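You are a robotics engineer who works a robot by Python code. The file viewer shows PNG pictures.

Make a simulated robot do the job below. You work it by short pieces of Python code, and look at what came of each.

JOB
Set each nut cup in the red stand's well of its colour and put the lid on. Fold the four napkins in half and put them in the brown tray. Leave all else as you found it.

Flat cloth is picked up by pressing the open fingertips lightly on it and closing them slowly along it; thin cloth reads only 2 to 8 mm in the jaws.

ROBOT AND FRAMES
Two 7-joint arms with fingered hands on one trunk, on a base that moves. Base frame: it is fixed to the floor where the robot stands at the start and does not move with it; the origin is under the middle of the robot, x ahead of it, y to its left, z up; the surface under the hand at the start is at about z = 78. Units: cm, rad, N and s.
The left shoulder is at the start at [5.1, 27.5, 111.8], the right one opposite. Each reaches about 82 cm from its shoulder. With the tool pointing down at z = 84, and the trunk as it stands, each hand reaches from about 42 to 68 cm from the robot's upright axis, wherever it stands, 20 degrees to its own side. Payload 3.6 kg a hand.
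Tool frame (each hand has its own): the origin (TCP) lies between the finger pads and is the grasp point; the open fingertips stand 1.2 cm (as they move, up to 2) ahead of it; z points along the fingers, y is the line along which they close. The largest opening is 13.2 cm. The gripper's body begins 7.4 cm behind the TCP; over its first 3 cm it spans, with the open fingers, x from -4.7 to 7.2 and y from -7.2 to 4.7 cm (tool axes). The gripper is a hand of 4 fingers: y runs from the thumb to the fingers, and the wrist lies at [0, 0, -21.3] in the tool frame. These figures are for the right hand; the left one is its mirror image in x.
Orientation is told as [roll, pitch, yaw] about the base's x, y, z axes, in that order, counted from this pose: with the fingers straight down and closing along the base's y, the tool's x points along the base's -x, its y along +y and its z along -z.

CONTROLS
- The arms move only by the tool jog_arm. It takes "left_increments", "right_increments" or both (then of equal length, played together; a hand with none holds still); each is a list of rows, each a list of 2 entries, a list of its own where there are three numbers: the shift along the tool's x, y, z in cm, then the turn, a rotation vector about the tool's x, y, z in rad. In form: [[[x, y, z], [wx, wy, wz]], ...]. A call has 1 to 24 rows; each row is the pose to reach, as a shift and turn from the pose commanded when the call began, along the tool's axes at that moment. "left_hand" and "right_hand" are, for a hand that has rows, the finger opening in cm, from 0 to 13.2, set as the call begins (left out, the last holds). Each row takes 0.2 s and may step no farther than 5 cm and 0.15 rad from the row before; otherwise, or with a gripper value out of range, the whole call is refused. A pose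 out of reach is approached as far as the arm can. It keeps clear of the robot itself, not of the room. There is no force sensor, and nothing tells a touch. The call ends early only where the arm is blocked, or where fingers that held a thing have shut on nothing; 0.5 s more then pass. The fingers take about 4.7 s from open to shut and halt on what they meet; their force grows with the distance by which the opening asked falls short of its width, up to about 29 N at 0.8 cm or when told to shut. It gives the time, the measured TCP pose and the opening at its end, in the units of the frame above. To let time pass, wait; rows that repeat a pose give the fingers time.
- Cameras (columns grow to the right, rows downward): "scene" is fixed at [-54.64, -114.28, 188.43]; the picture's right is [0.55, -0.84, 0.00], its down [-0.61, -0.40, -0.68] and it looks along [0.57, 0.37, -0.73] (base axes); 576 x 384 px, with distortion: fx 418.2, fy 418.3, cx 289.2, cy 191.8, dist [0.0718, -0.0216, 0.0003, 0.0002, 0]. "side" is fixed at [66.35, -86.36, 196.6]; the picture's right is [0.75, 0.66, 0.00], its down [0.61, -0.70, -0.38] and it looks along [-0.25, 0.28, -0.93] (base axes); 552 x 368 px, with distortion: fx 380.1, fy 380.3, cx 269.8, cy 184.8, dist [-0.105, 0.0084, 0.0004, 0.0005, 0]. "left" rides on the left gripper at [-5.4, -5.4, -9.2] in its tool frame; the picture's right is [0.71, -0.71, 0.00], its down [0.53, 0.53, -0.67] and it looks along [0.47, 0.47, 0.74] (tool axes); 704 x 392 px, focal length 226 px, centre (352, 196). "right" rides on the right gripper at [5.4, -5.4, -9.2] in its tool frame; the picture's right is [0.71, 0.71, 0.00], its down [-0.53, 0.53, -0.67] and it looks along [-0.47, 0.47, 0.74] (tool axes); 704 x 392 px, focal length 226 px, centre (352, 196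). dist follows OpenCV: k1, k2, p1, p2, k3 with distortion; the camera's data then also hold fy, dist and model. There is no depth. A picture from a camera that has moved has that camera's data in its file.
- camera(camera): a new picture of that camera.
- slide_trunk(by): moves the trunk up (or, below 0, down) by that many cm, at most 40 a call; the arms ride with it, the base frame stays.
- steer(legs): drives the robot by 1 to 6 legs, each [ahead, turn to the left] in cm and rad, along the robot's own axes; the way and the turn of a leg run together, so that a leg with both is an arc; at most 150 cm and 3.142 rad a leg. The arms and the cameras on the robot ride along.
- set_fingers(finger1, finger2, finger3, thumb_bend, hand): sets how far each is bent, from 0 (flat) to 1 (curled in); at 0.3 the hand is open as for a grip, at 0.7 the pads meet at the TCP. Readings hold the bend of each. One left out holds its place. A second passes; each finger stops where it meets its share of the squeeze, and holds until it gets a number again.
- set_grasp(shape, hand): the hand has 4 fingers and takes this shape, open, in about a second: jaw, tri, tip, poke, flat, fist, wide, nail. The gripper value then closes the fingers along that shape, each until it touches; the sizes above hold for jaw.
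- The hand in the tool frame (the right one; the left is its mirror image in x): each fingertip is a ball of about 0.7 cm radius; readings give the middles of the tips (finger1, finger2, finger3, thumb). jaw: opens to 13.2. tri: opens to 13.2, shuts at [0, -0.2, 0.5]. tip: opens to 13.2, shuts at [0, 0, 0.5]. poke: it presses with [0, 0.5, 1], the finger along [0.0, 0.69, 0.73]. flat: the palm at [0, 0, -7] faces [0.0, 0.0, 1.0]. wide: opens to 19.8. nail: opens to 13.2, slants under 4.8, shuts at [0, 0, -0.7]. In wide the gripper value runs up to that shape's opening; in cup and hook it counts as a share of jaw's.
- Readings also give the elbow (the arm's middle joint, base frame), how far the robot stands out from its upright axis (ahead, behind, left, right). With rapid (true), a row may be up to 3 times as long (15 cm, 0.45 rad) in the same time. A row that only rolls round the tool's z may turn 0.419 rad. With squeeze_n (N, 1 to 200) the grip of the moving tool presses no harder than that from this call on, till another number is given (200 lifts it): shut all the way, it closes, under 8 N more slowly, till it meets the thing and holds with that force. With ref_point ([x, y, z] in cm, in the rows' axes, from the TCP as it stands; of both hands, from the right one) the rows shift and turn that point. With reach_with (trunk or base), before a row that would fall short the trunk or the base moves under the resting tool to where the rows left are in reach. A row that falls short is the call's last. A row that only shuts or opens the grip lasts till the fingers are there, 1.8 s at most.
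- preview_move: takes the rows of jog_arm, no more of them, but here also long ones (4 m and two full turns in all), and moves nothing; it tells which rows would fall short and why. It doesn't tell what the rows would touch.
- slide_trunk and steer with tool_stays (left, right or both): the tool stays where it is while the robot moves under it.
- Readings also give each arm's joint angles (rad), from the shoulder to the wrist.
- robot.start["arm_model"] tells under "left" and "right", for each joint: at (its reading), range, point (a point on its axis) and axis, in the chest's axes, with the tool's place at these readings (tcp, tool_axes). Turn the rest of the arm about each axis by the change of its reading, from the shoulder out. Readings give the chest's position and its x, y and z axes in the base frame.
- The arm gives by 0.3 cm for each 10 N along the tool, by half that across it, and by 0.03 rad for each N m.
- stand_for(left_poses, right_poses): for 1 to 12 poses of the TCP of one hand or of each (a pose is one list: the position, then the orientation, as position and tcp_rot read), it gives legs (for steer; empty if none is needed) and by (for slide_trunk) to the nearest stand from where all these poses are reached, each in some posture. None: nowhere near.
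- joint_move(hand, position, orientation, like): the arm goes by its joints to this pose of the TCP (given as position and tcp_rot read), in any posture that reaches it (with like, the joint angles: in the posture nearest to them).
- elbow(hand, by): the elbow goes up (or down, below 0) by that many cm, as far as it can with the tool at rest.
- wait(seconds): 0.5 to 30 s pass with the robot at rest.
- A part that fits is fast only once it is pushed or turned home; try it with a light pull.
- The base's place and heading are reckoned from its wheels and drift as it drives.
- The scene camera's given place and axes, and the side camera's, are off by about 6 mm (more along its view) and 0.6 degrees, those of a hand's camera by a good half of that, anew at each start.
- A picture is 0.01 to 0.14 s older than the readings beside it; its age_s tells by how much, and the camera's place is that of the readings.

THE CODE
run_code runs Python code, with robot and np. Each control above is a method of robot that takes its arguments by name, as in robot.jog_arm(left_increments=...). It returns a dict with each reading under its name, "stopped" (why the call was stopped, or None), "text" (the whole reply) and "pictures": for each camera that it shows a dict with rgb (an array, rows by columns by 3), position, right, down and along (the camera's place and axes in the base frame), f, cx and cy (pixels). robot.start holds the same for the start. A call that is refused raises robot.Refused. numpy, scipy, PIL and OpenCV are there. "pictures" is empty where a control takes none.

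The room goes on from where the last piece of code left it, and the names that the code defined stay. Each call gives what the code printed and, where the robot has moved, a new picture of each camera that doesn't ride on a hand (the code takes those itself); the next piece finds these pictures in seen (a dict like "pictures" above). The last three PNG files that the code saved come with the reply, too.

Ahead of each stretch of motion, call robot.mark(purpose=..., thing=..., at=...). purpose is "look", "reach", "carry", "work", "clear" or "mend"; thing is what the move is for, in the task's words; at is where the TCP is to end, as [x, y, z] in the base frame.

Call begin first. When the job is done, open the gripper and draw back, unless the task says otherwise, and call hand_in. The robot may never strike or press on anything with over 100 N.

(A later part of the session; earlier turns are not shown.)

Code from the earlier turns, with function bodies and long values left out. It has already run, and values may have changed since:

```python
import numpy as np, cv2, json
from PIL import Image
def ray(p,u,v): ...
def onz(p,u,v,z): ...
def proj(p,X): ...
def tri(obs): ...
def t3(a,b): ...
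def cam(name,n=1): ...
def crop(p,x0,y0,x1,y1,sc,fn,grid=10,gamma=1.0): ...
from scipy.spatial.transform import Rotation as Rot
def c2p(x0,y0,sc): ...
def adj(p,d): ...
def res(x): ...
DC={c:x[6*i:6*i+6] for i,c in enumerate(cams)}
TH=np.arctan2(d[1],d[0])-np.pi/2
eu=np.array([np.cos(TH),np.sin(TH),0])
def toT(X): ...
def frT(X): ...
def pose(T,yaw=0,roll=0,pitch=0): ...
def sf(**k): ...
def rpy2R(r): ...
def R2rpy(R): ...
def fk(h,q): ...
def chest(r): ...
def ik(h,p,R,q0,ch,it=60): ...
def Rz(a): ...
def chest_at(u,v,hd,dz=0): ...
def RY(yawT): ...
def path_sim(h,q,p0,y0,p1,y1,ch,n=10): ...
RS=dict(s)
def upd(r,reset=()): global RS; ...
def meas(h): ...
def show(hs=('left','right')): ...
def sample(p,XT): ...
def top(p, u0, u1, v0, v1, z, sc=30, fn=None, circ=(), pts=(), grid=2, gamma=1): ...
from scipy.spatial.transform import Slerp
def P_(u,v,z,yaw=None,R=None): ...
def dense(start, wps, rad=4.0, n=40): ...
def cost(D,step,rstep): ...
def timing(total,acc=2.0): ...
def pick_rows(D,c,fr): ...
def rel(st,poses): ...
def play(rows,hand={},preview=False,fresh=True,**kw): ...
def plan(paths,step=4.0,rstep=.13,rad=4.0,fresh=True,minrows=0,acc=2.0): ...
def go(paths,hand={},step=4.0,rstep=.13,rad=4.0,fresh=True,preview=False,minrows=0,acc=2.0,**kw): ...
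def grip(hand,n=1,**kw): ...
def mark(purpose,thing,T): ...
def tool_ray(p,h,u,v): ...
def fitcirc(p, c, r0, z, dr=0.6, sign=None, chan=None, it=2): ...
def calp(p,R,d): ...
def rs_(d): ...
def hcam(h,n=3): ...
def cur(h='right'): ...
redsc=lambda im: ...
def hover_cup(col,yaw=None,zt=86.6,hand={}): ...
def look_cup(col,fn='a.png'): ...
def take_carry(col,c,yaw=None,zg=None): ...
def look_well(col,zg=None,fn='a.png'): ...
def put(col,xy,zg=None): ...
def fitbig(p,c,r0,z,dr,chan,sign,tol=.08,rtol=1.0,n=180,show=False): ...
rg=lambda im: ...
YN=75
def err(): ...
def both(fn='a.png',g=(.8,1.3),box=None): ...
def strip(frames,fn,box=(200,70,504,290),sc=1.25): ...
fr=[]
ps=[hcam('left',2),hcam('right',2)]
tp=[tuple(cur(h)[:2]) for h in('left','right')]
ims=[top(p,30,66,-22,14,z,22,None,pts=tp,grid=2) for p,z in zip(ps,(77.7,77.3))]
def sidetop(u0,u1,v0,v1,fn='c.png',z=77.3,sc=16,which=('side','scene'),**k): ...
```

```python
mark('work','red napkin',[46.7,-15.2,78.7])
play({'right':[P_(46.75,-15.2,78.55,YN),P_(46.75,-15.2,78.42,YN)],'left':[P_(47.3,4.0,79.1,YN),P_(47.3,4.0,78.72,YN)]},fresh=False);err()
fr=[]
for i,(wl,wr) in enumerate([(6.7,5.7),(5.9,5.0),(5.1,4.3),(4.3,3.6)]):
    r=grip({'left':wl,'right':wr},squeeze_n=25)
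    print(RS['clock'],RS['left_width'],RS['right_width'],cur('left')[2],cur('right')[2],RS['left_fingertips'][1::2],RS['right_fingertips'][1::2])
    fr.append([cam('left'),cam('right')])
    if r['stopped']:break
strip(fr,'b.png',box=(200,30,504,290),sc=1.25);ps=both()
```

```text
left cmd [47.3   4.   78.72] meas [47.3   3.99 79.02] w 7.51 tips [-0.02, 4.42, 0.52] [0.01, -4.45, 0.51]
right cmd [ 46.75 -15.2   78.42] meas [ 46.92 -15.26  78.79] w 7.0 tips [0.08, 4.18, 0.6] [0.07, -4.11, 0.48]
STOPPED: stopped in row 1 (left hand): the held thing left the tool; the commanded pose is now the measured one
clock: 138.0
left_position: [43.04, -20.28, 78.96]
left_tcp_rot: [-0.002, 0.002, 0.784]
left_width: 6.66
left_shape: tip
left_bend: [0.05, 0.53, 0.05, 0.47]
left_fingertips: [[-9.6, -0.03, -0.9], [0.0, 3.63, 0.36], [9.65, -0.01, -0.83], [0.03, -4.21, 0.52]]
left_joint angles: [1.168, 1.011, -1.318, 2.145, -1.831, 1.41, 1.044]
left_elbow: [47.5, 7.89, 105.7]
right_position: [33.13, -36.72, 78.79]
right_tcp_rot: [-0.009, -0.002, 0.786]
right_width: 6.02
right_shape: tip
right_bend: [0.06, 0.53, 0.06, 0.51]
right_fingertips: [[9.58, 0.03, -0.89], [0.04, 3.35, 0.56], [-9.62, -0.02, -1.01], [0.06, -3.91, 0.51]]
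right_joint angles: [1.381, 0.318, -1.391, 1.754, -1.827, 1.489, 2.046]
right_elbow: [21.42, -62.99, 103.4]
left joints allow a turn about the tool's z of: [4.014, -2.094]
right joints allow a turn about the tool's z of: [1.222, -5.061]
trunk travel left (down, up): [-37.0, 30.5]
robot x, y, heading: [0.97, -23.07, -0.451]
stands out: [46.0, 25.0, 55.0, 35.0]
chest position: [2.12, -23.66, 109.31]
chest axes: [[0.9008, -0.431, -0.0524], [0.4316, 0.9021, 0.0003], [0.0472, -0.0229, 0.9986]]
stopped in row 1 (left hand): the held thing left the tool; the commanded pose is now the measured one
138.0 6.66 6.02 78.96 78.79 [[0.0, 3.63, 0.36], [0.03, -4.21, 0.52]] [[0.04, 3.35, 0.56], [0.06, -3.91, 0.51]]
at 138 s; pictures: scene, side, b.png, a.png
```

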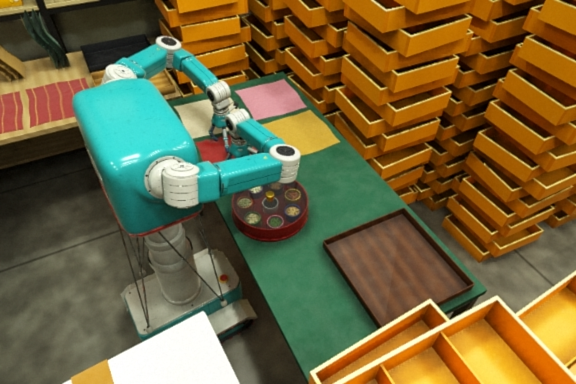

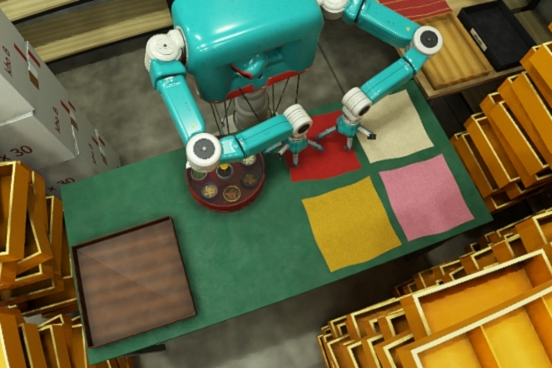

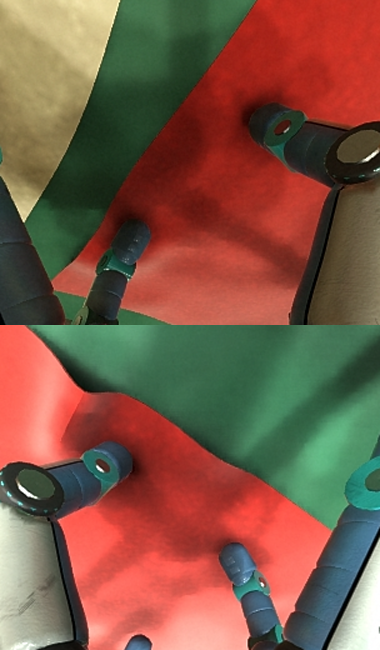

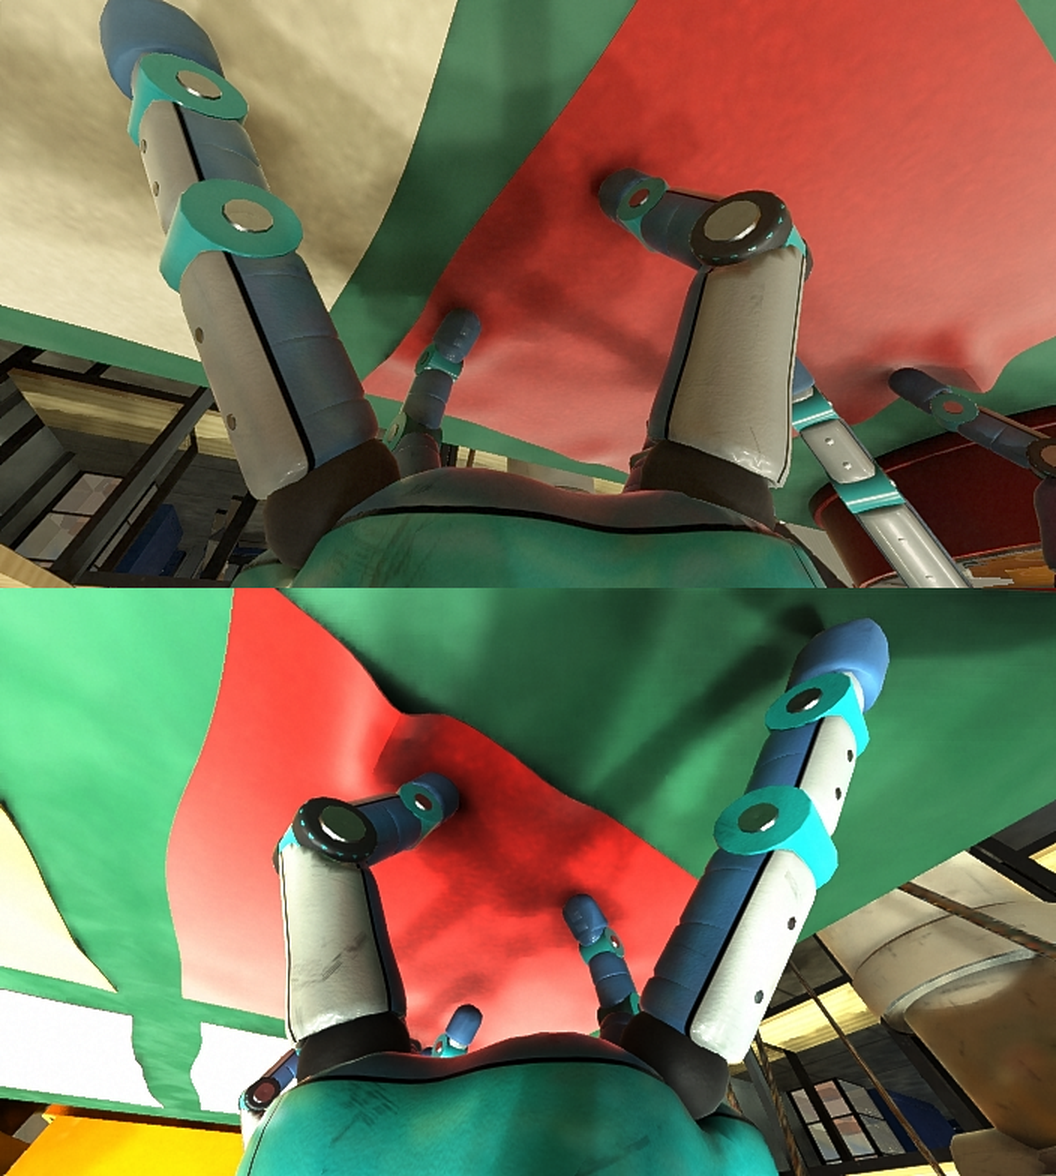

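```python
def film(n=24,keep=8):
    fr=[]
    for i in range(n): fr.append([cam('left'),cam('right')])
    return fr
def sheet(fr,fn,k,box=(230,60,474,280),sc=1.3,cols_=5):
    ims=[cv2.resize(f[k]['rgb'][box[1]:box[3],box[0]:box[2]],None,fx=sc,fy=sc,interpolation=cv2.INTER_CUBIC) for f in fr]
    while len(ims)%cols_: ims.append(ims[-1]*0)
    Image.fromarray(np.vstack([np.hstack(ims[i:i+cols_]) for i in range(0,len(ims),cols_)])).save(fn)
r=play({'right':[P_(46.95,-15.25,78.5,YN)]*2,'left':[P_(47.35,3.9,78.68,YN)]*2},hand={'left':0,'right':0},fresh=False,squeeze_n=12)
print(RS['clock'],RS['left_width'],RS['right_width'],cur('left')[2],cur('right')[2],RS['left_fingertips'][1::2],RS['right_fingertips'][1::2])
fr=film(10)
sheet(fr,'b.png',0);sheet(fr,'c.png',1)
ps=both()
```

```text
138.9 6.02 5.88 79.0 78.78 [[0.05, 3.3, 0.38], [0.04, -3.95, 0.57]] [[-0.03, 3.33, 0.5], [0.06, -3.91, 0.51]]
at 139 s; pictures: scene, side, b.png, c.png, a.png
```

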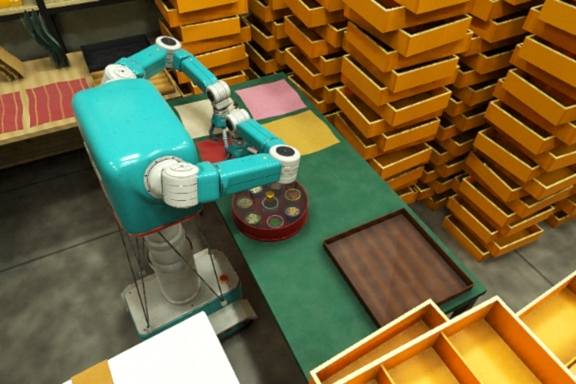

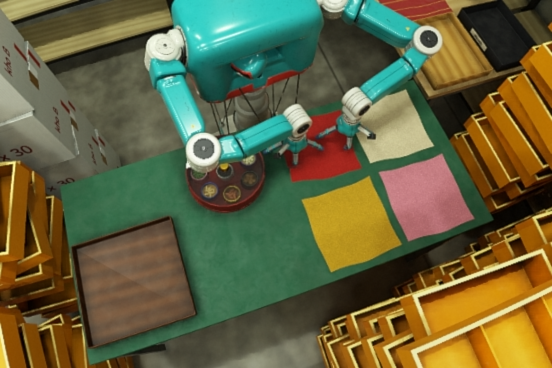

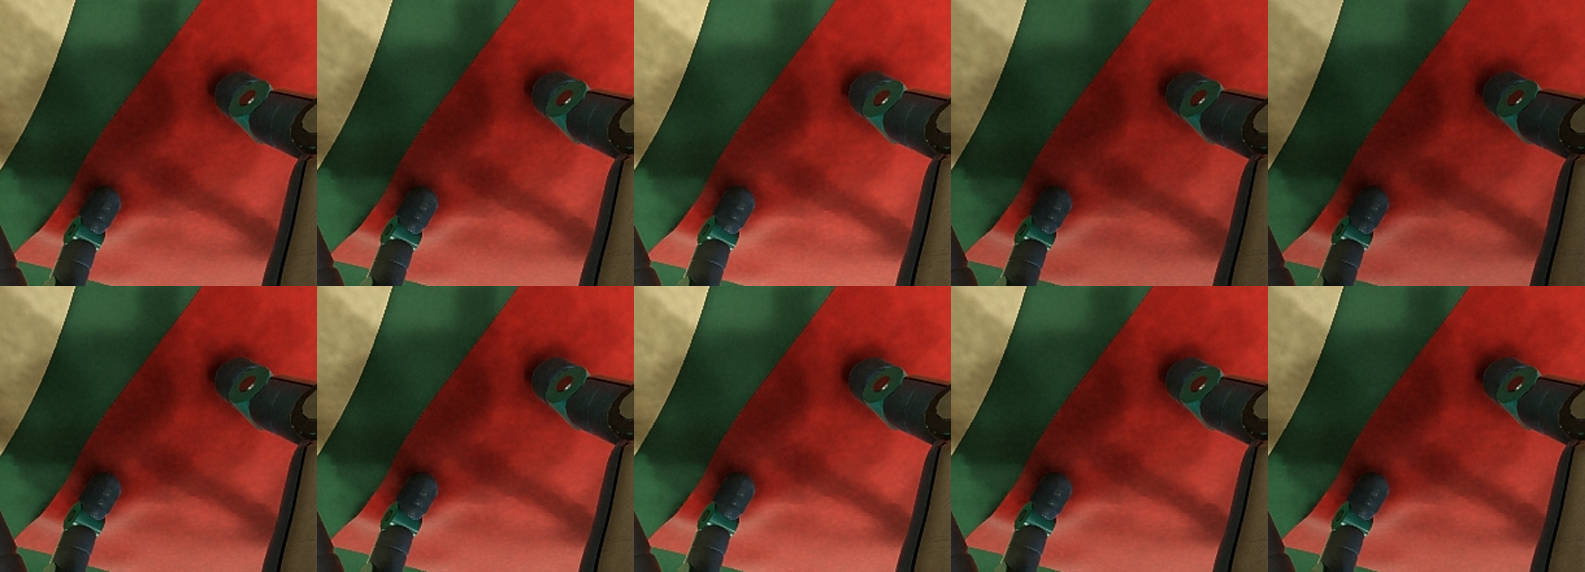

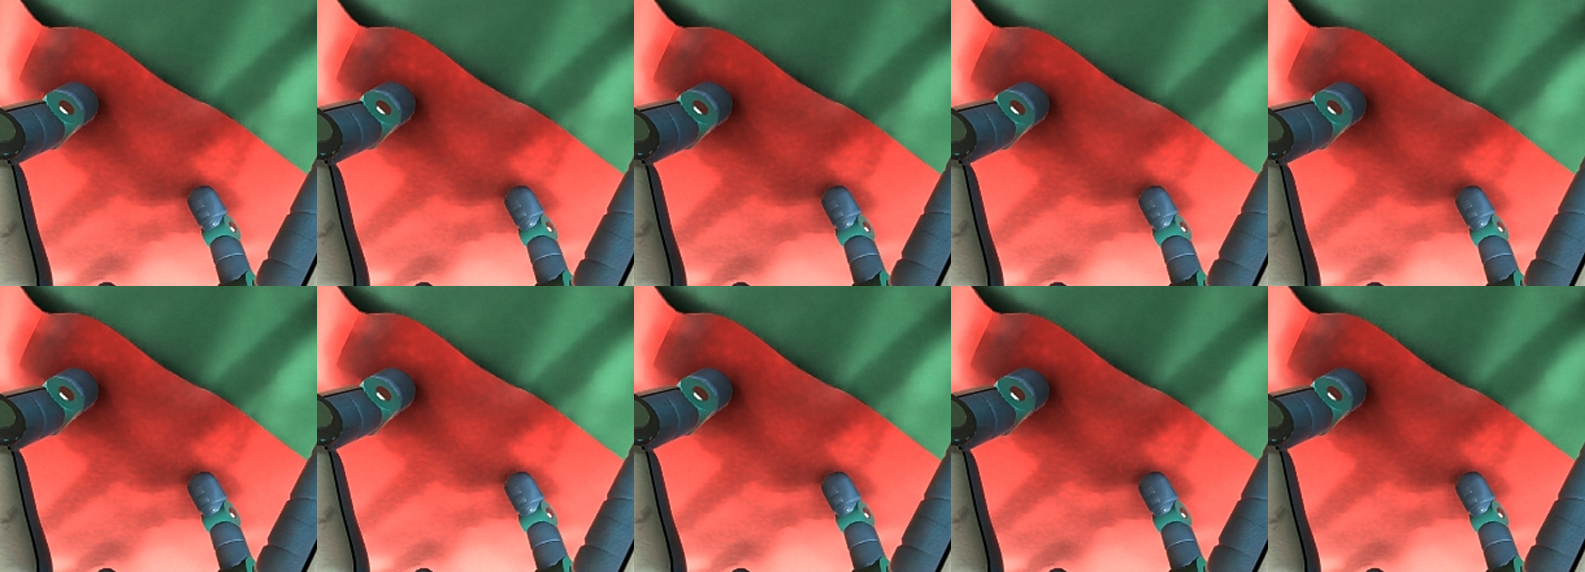

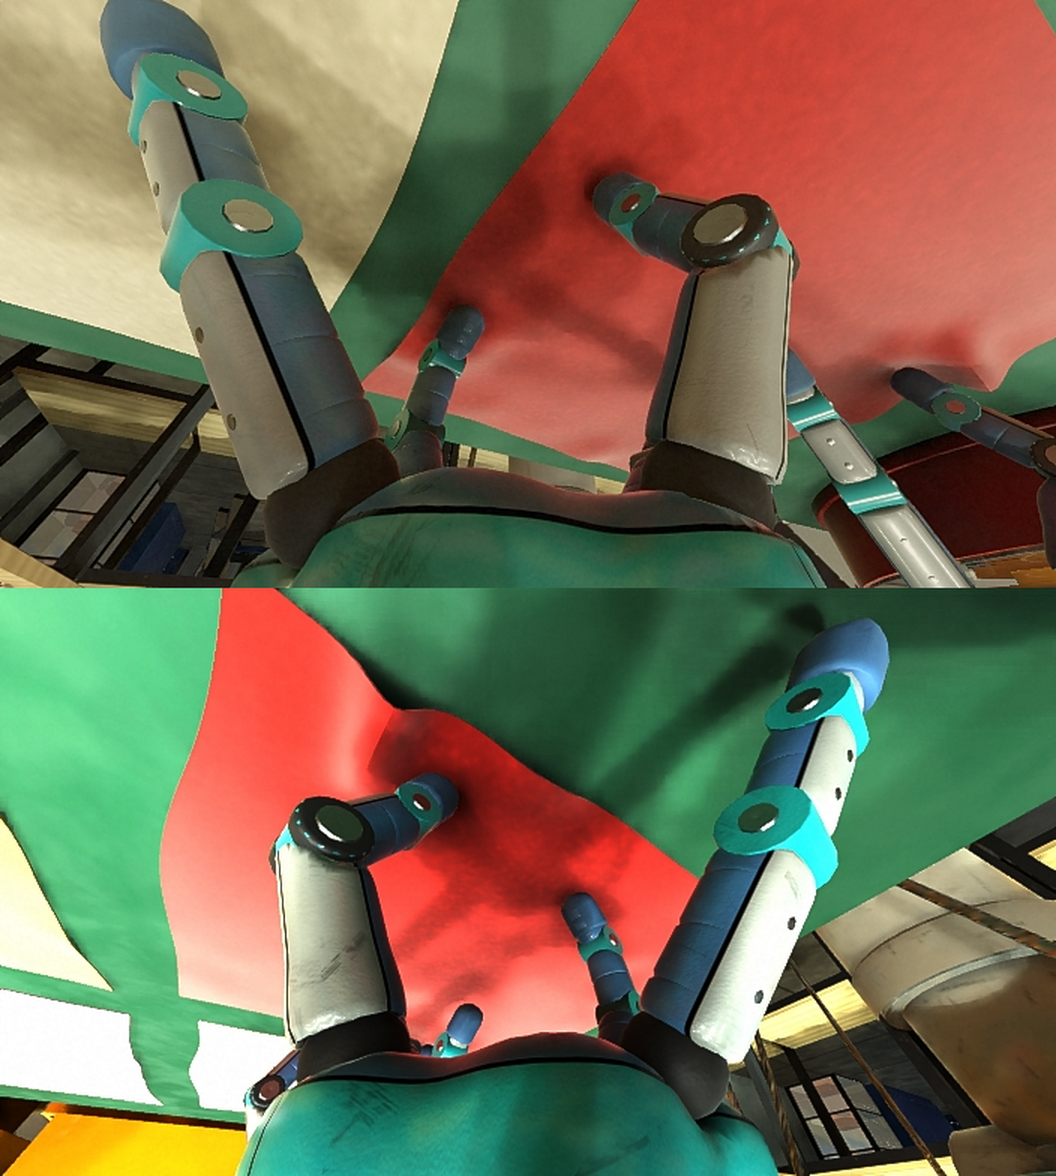

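```python
fr=[]
for i,dz in enumerate([.08,.14,.2]):
    r=play({'right':[P_(46.95,-15.25,78.5+dz,YN)]*2,'left':[P_(47.35,3.9,78.68+dz,YN)]*2},fresh=False)
    print(RS['clock'],RS['left_width'],RS['right_width'],cur('left')[2],cur('right')[2],RS['left_fingertips'][1::2],RS['right_fingertips'][1::2])
    fr+=film(1)
    if r['stopped'] or min(RS['left_width'],RS['right_width'])<4.5: break
fr+=film(4)
sheet(fr,'b.png',0);sheet(fr,'c.png',1)
ps=both()
```

```text
139.8 3.81 3.09 78.64 78.71 [[0.0, 1.04, -0.16], [0.07, -2.09, 0.1]] [[-0.01, 1.67, 0.33], [0.05, -2.31, 0.45]]
at 140 s; pictures: scene, side, b.png, c.png, a.png
```

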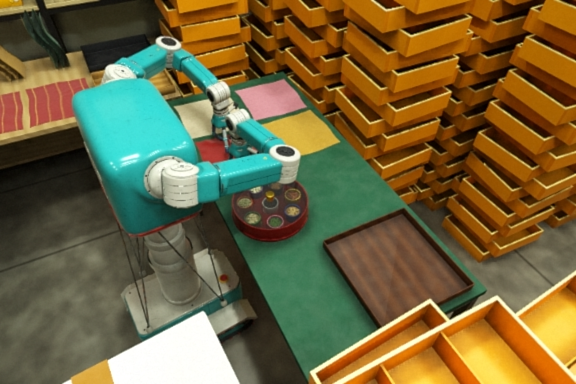

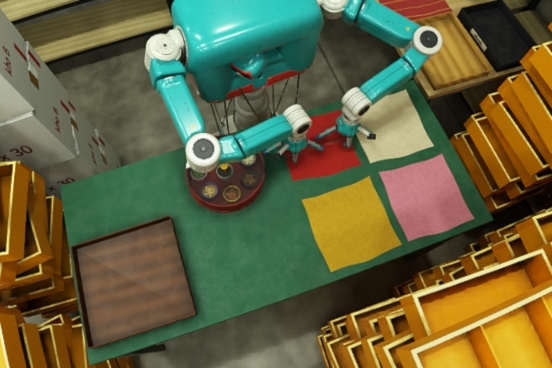

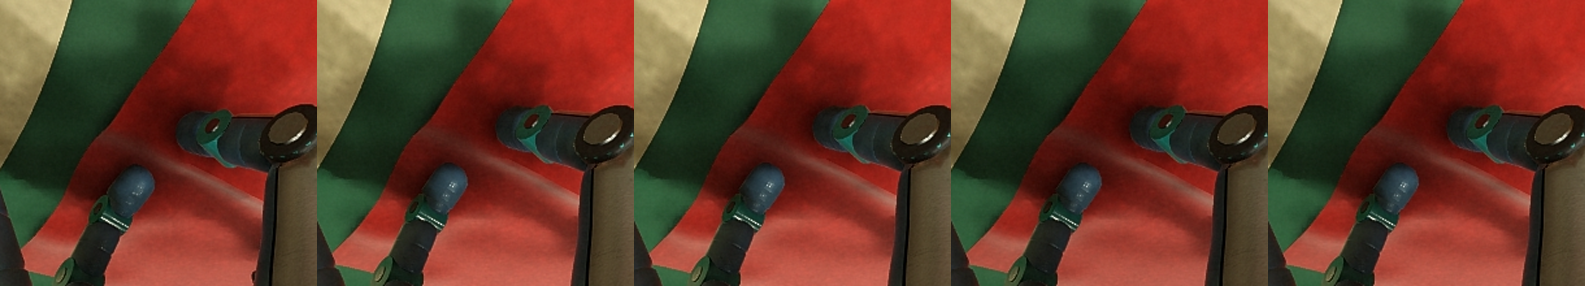

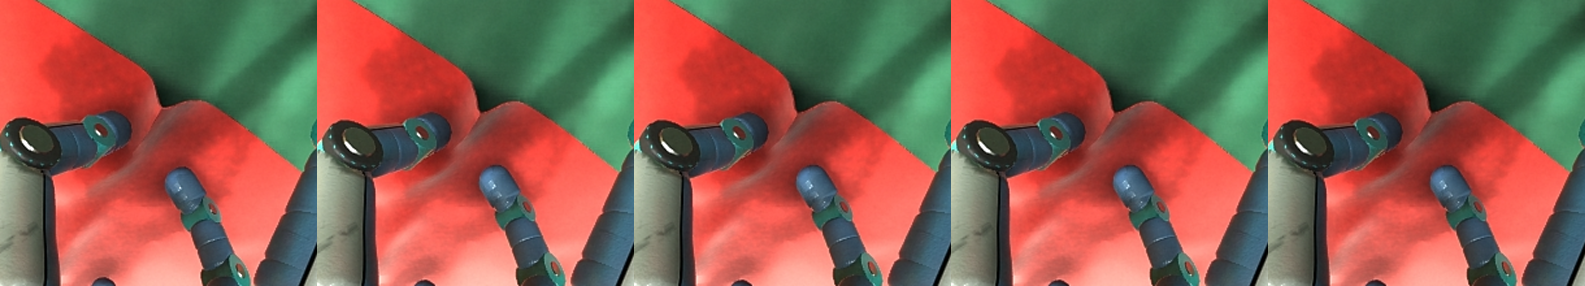

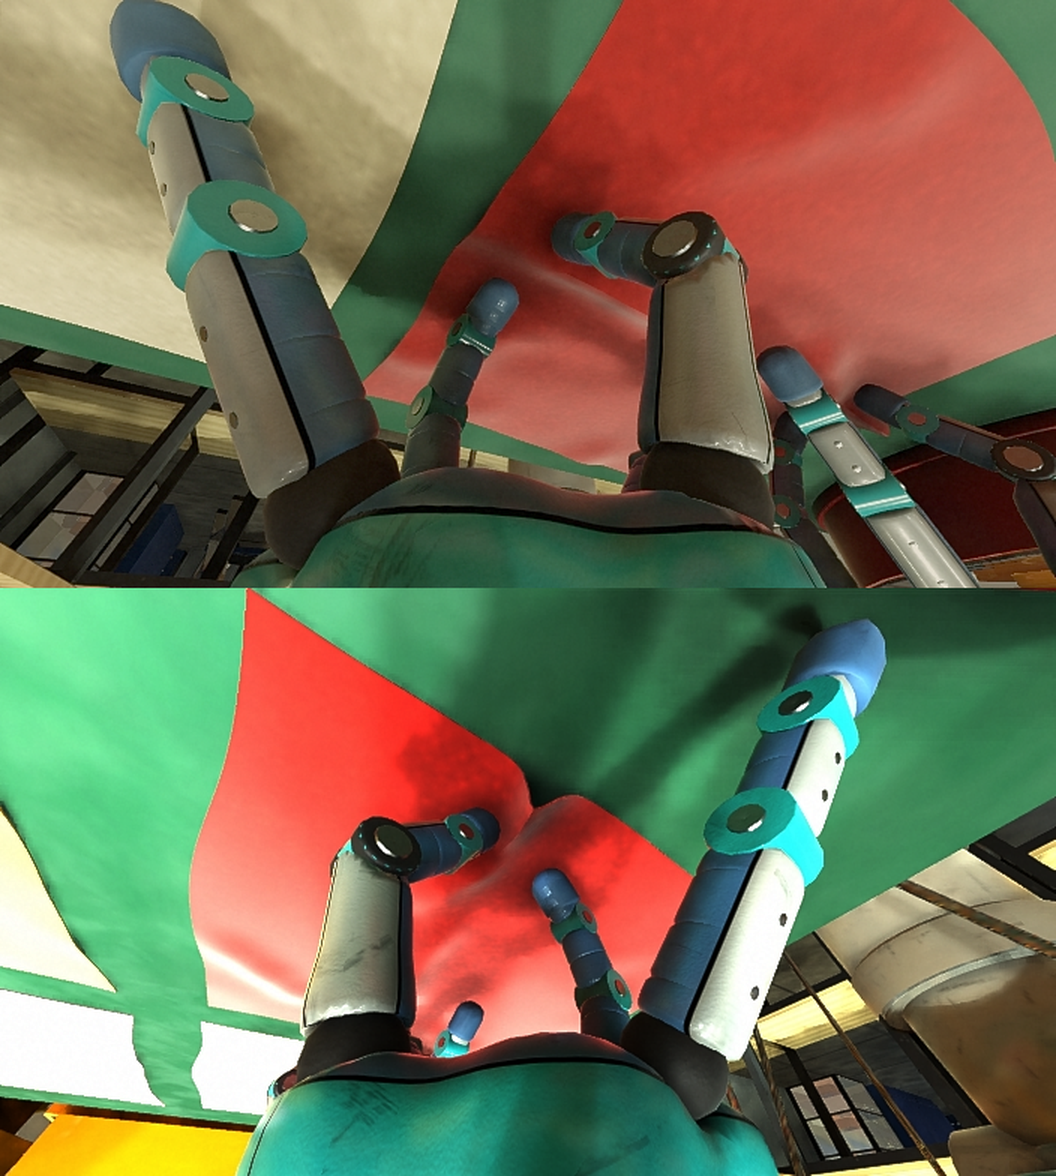

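```python
fr=[]
for i,dz in enumerate([.12,.16,.2]):
    r=play({'right':[P_(46.95,-15.25,78.5+dz,YN)]*2,'left':[P_(47.35,3.9,78.68+dz,YN)]*2},fresh=False)
    print(RS['clock'],RS['left_width'],RS['right_width'],cur('left')[2],cur('right')[2],RS['left_fingertips'],RS['right_fingertips'])
    fr+=film(1)
    if r['stopped'] or max(RS['left_width'],RS['right_width'])<1: break
fr+=film(2)
sheet(fr,'b.png',0);sheet(fr,'c.png',1)
ps=both()
```

```text
141.1 2.18 1.56 78.69 78.58 [[-9.21, 0.06, -0.51], [-0.02, -0.13, -0.33], [9.05, 0.08, -0.49], [-0.06, -1.62, 0.08]] [[9.01, 0.08, -0.5], [-0.01, -0.12, 0.05], [-9.05, -0.03, -0.61], [-0.01, -1.31, 0.13]]
142.1 1.09 1.16 78.89 78.66 [[-7.69, -0.06, 0.29], [-0.05, -0.31, 0.03], [7.72, 0.06, 0.24], [-0.02, -1.53, 0.36]] [[7.67, -0.07, 0.23], [-0.01, -0.16, 0.14], [-7.7, -0.07, 0.32], [-0.07, -1.37, 0.32]]
142.8 1.12 1.02 78.93 78.71 [[-7.58, -0.05, 0.39], [-0.05, -0.31, 0.03], [7.64, -0.04, 0.38], [-0.02, -1.53, 0.36]] [[7.63, 0.04, 0.41], [-0.01, -0.16, 0.14], [-7.44, 0.0, 0.43], [-0.07, -1.37, 0.32]]
at 143 s; pictures: scene, side, b.png, c.png, a.png
```

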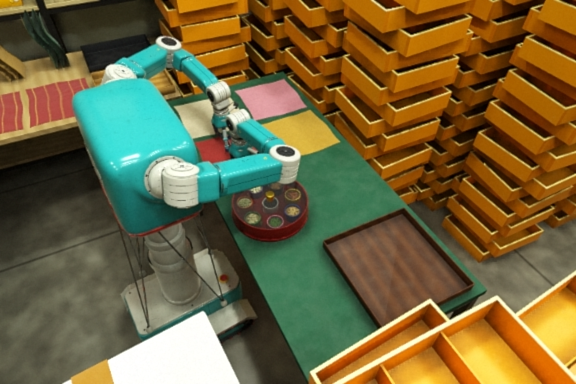

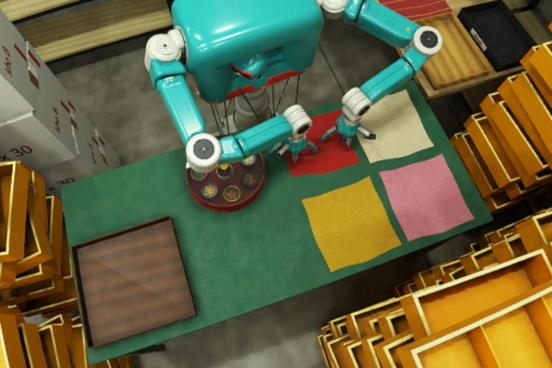

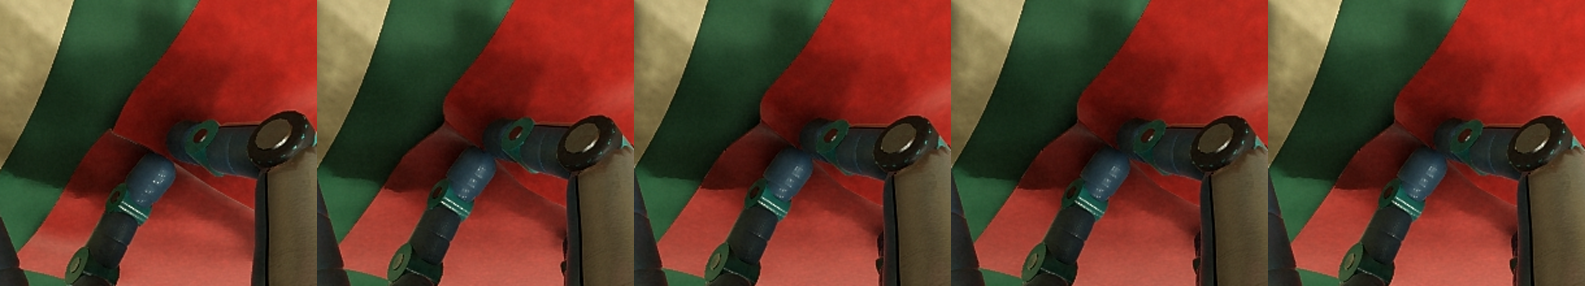

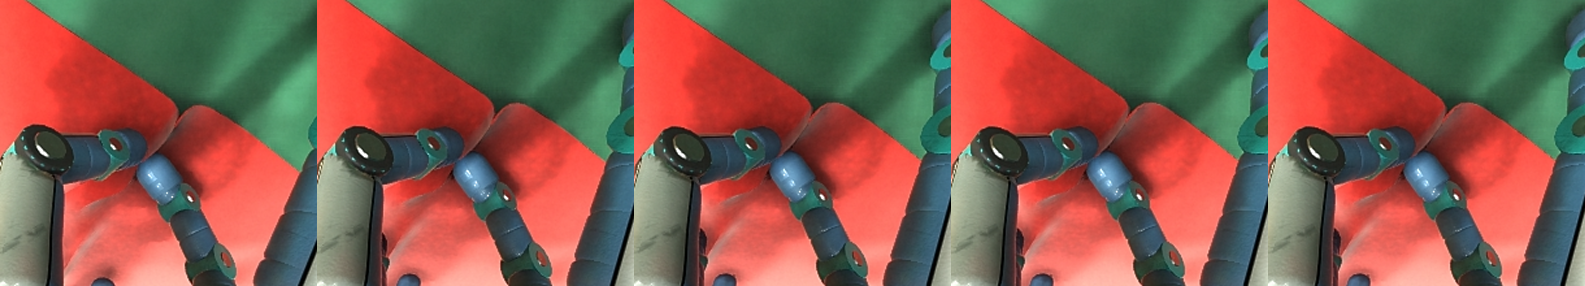

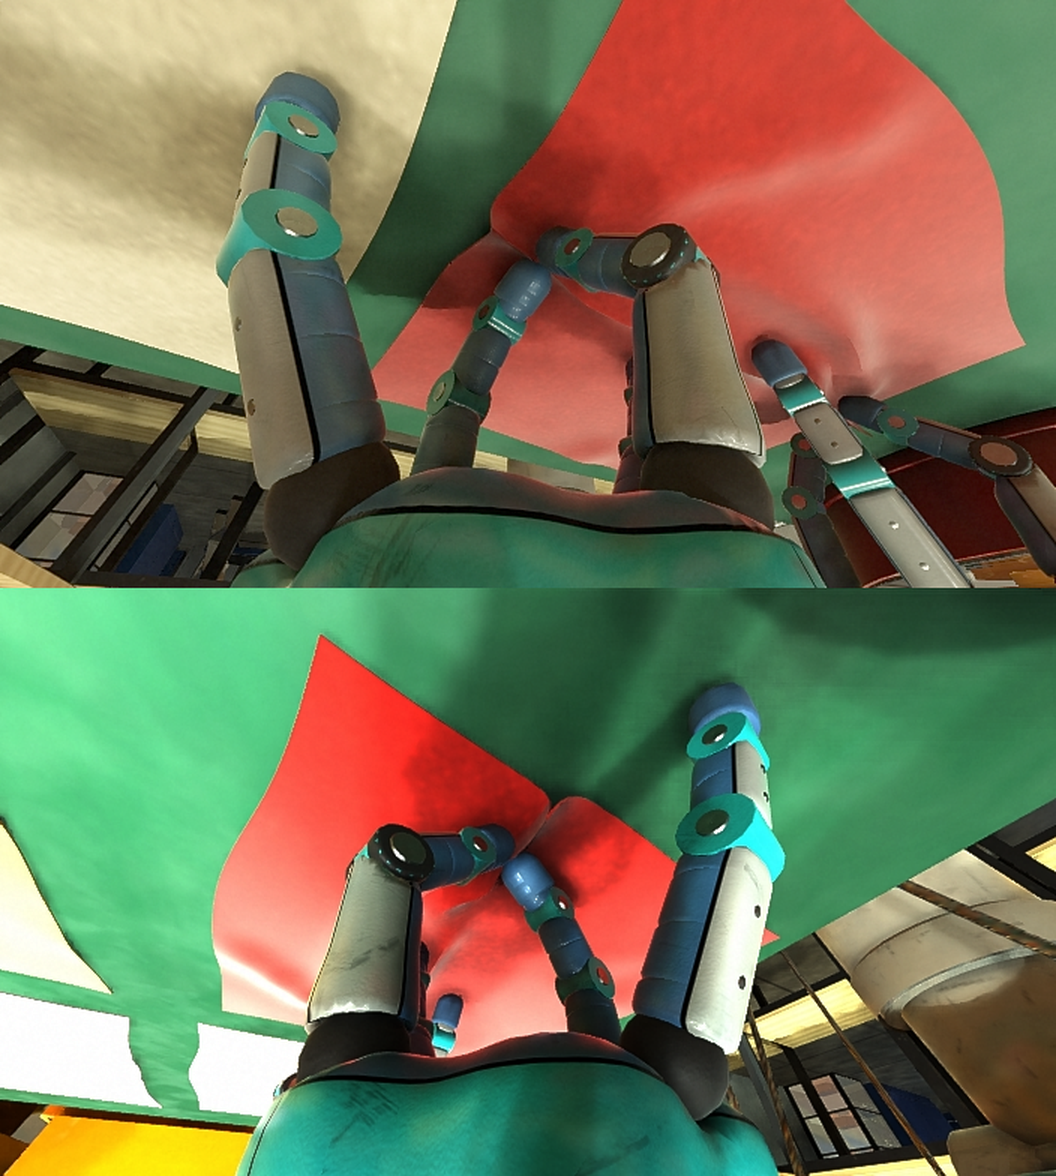

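```python
mark('work','red napkin',[47,-15.2,93])
r=go({'right':[P_(47.0,-15.15,85,YN)],'left':[P_(47.3,3.75,85.3,YN)]},step=1.2,fresh=False);err();print(RS['left_fingertips'],RS['right_fingertips'])
ps=both()
```

```text
left cmd [47.3   3.75 85.3 ] meas [47.19  3.78 85.05] w 1.05 tips [-0.05, -0.31, 0.03] [0.01, -1.46, 0.28]
right cmd [ 47.   -15.15  85.  ] meas [ 47.08 -15.17  84.92] w 1.02 tips [-0.01, -0.16, 0.14] [-0.07, -1.37, 0.32]
[[-7.58, -0.05, 0.39], [-0.05, -0.31, 0.03], [7.64, -0.04, 0.38], [0.01, -1.46, 0.28]] [[7.63, 0.04, 0.41], [-0.01, -0.16, 0.14], [-7.44, 0.0, 0.43], [-0.07, -1.37, 0.32]]
at 145 s; pictures: scene, side, a.png
```

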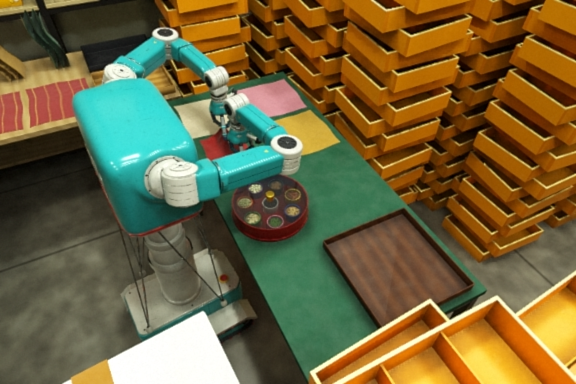

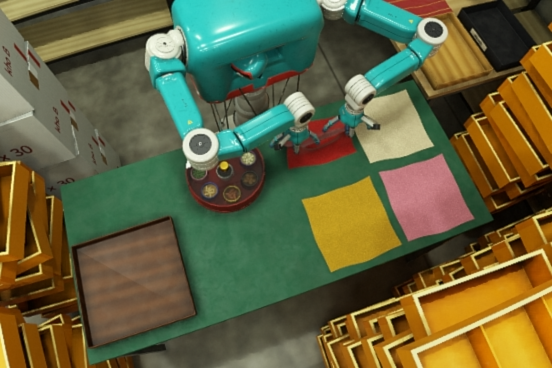

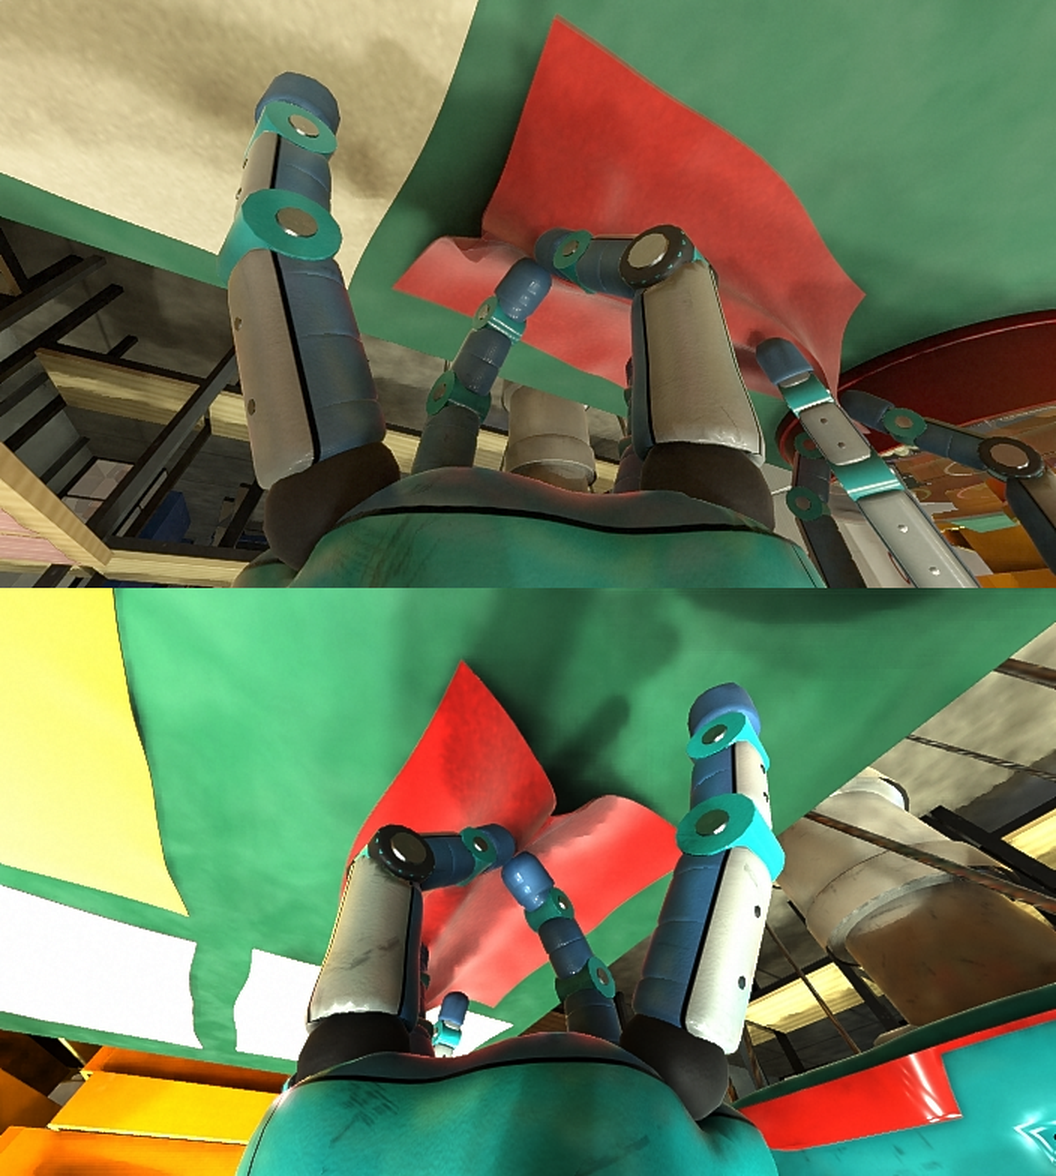

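```python
def base(): 
    b=RS['robot x, y, heading'];t=toT([b[0],b[1],0]);return t[0],t[1],np.degrees(b[2]-TH)
def RTilt(yaw,tilt):
    # fingers lean away from the robot by tilt, about the tool's x axis
    return RY(np.radians(yaw))@Rot.from_euler('x',np.radians(tilt)).as_matrix()
print(toT(RTilt(75,30)[:,2]))
mark('carry','red napkin',[82,-85,92])
pa={'right':[P_(47.2,-15.15,93,YN),P_(59,-15.15,101,R=RTilt(YN,12))],'left':[P_(47.4,3.75,93.3,YN),P_(59.2,3.75,101.3,R=RTilt(YN,12))]}
if RTilt(75,30)[:,2]@eu>0:
    go(pa,step=2.2,rad=5,fresh=False);show();err()
    ps=both()
    crop(cam('side',3),260,50,430,230,5,'b.png',gamma=.8);crop(cam('scene',3),170,50,340,200,6,'c.png',gamma=.8)
```

```text
[ 0.48 -0.13 -0.87]
t 148.4 base [ 12.37 -19.5 ] 4.1 chest [2.13, -23.61, 109.41] [0.9008, -0.431, -0.052]
left [ 59.17   3.74 101.07] [-11.97   0.    74.78] w 0.95 elbow [ 39.07  28.54 116.5 ] q [1.548, 1.044, -1.072, 1.845, -1.518, 1.602, 0.803]
right [ 59.12 -15.14 100.9 ] [-11.92  -0.11  74.95] w 1.02 elbow [ 50.1  -42.43 118.5 ] q [1.81, 0.41, -1.21, 1.447, -1.578, 1.709, 1.745]
left cmd [ 59.2    3.75 101.3 ] meas [ 59.17   3.74 101.07] w 0.95 tips [-0.02, -0.37, -0.01] [0.05, -1.48, 0.4]
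right cmd [ 59.   -15.15 101.  ] meas [ 59.12 -15.14 100.9 ] w 1.02 tips [-0.01, -0.16, 0.14] [-0.07, -1.37, 0.32]
at 151 s; pictures: scene, side, a.png, b.png, c.png
```

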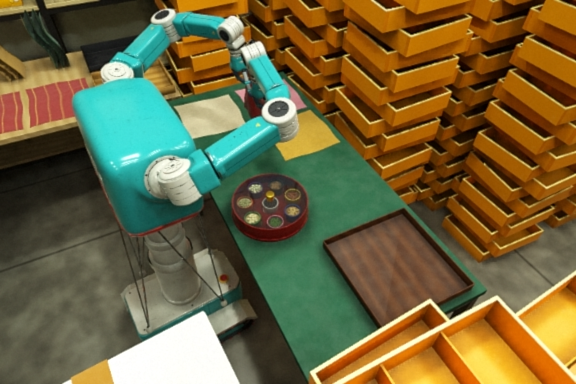

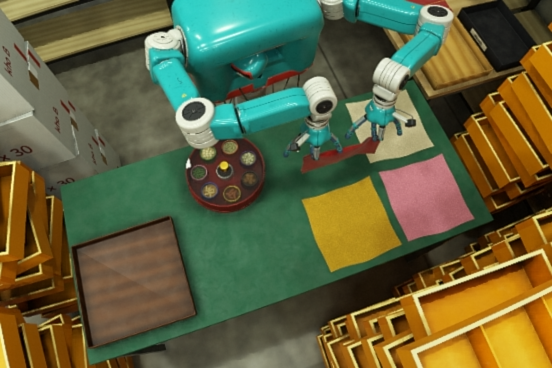

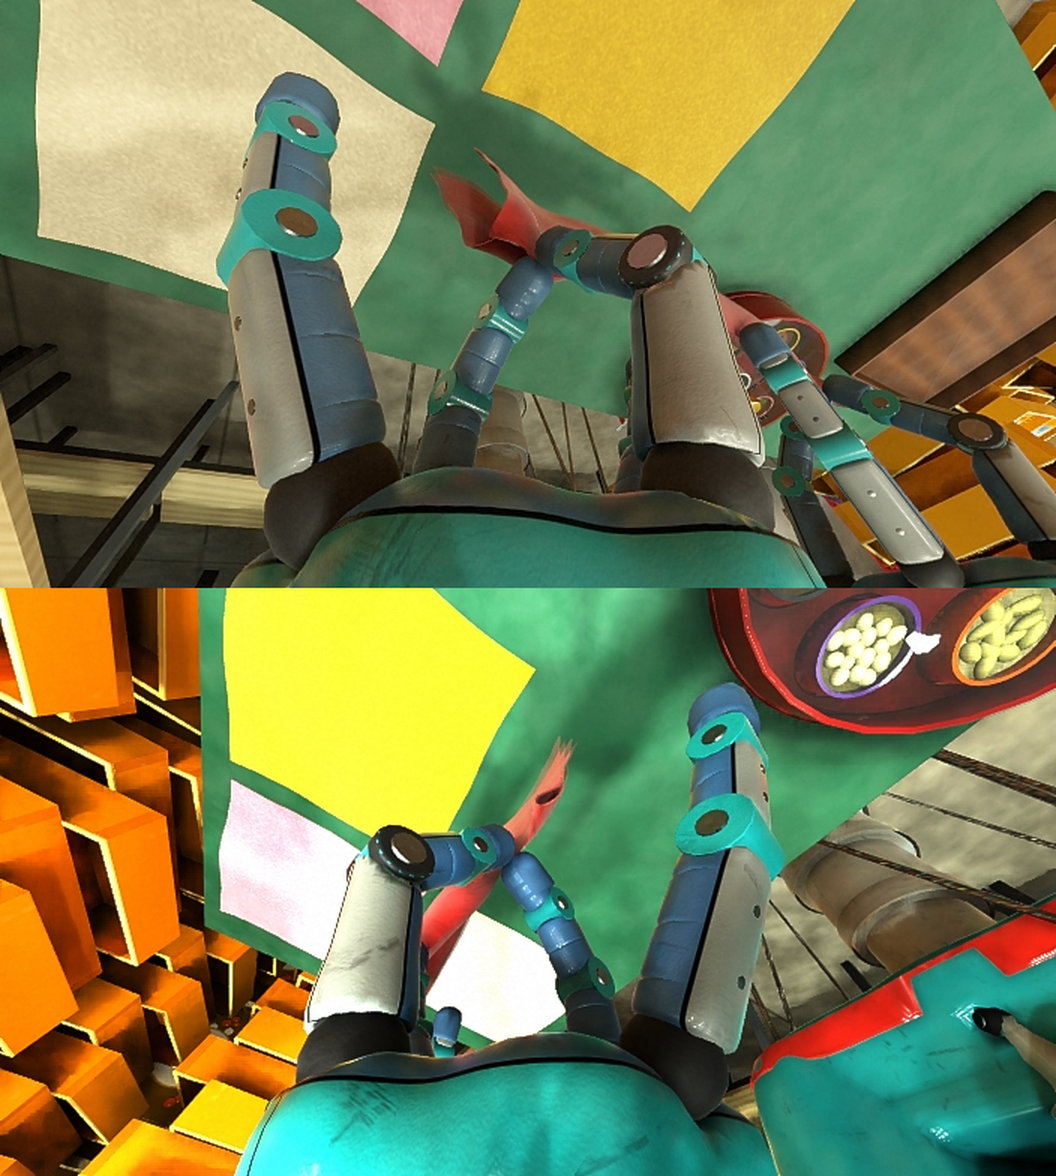

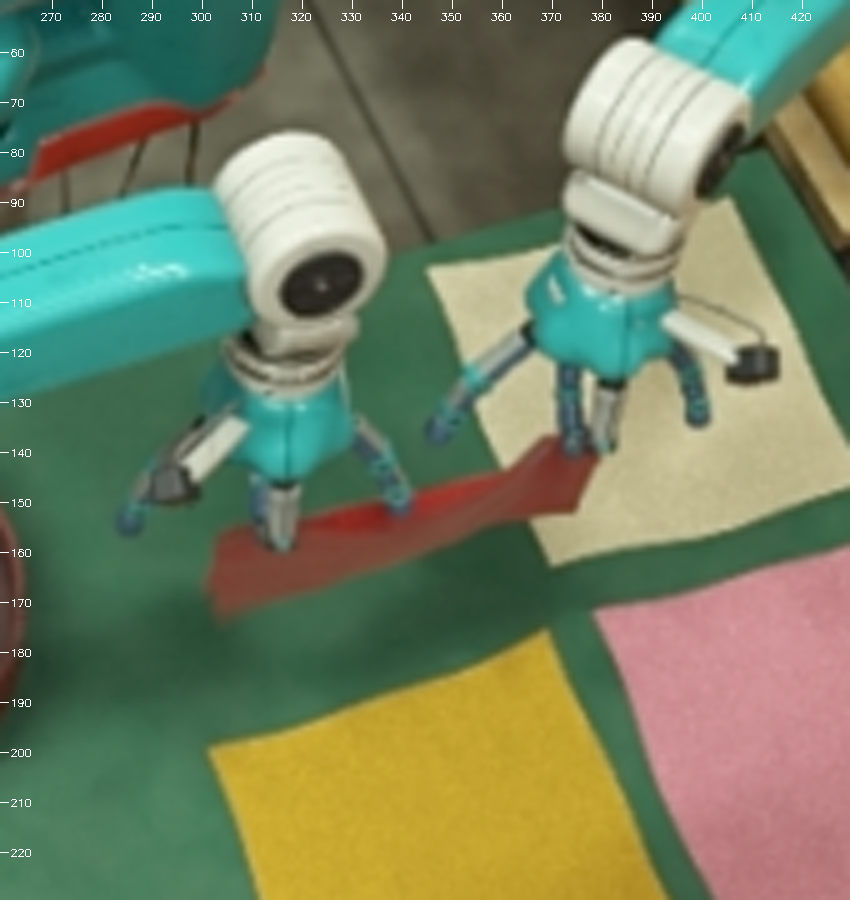

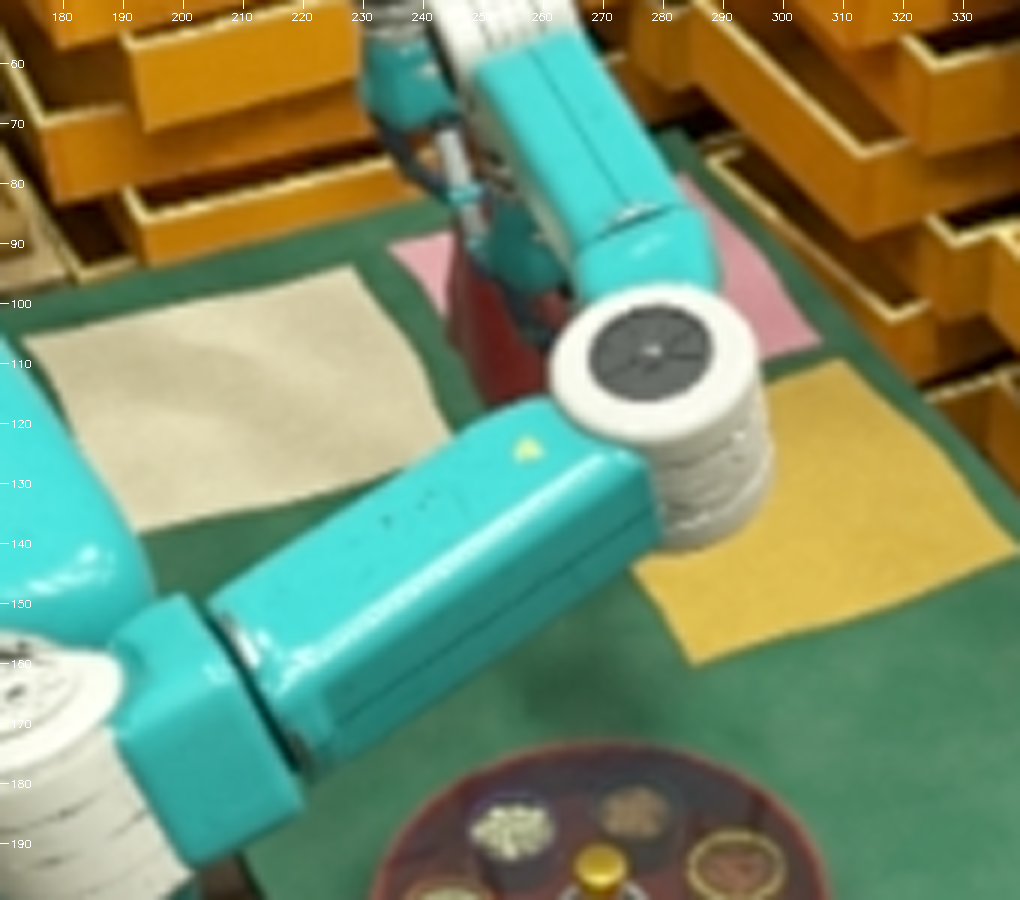

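```python
def cable_u(hd):
    h=np.radians(hd);return max(x*np.cos(h)-y*np.sin(h) for x,y in[(12.7,14.2),(13.9,-3.3),(11.5,-16)])
def simlay(ub,vb,hd,traj,dz=0,verbose=False):
    ch=chest_at(ub,vb,np.radians(hd),dz);out={}
    for h in('right','left'):
        q=np.array(RS[h+'_joint angles']);p0,Ra,_,_=fk(h,q);p0=ch[1]@p0+ch[0];Ra=ch[1]@Ra;worst=0;el=[];q4=[]
        for p1,R1 in traj[h]:
            sl=Slerp([0,1],Rot.from_matrix([Ra,R1]))
            for t in(.25,.5,.75,1):
                q,e,pts=ik(h,p0+(p1-p0)*t,sl(t).as_matrix(),q,ch,it=25)
            worst=max(worst,e);el.append(toT(pts[3]));q4.append(q[3]);p0,Ra=p1,R1
            if verbose:print(h,toT(p1),round(e,2),q,toT(pts[3]))
        out[h]=(round(worst,2),np.round(q4,2),np.array(el)[:,1].min().round(1))
    return out
def laytraj(u0,u1,tR,tL,yR=75,yL=70,vR=-85.,sep=18.9):
    return {'right':[P_(u0,vR,93,R=RTilt(yR,tR[0])),P_(u0-3,vR,86,R=RTilt(yR,(tR[0]*2+tR[1])/3)),P_(u1,vR,80.2,R=RTilt(yR,tR[1]))],
            'left':[P_(u0,vR+sep,93,R=RTilt(yL,tL[0])),P_(u0-3,vR+sep,86,R=RTilt(yL,(tL[0]*2+tL[1])/3)),P_(u1,vR+sep,80.2,R=RTilt(yL,tL[1]))]}
for vb,hd in[(-40,-20),(-42,-18),(-44,-16),(-46,-14),(-44,-20),(-46,-18)]:
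    ub=32-1.3-cable_u(hd)
    print(round(ub,1),vb,hd,simlay(ub,vb,hd,laytraj(83.5,73,(50,28),(50,32),yR=78,yL=62)))
```

```text
13.9 -40 -20 {'right': (np.float64(0.01), array([0.2 , 0.43, 0.8 ]), np.float64(-84.4)), 'left': (np.float64(0.0), array([0.54, 0.53, 0.68]), np.float64(-35.0))}
14.2 -42 -18 {'right': (np.float64(0.0), array([0.67, 0.73, 0.97]), np.float64(-87.9)), 'left': (np.float64(0.0), array([0.66, 0.65, 0.79]), np.float64(-34.4))}
14.6 -44 -16 {'right': (np.float64(0.0), array([0.87, 0.91, 1.11]), np.float64(-90.8)), 'left': (np.float64(0.0), array([0.75, 0.75, 0.87]), np.float64(-34.1))}
14.9 -46 -14 {'right': (np.float64(0.0), array([1.02, 1.05, 1.23]), np.float64(-93.4)), 'left': (np.float64(0.0), array([0.82, 0.83, 0.95]), np.float64(-33.9))}
13.9 -44 -20 {'right': (np.float64(0.0), array([0.52, 0.6 , 0.89]), np.float64(-87.8)), 'left': (np.float64(0.0), array([0.9, 0.9, 1. ]), np.float64(-33.4))}
14.2 -46 -18 {'right': (np.float64(0.0), array([0.76, 0.81, 1.04]), np.float64(-90.8)), 'left': (np.float64(0.0), array([0.96, 0.96, 1.06]), np.float64(-33.4))}
at 151 s; pictures: none, as the robot has not moved
```

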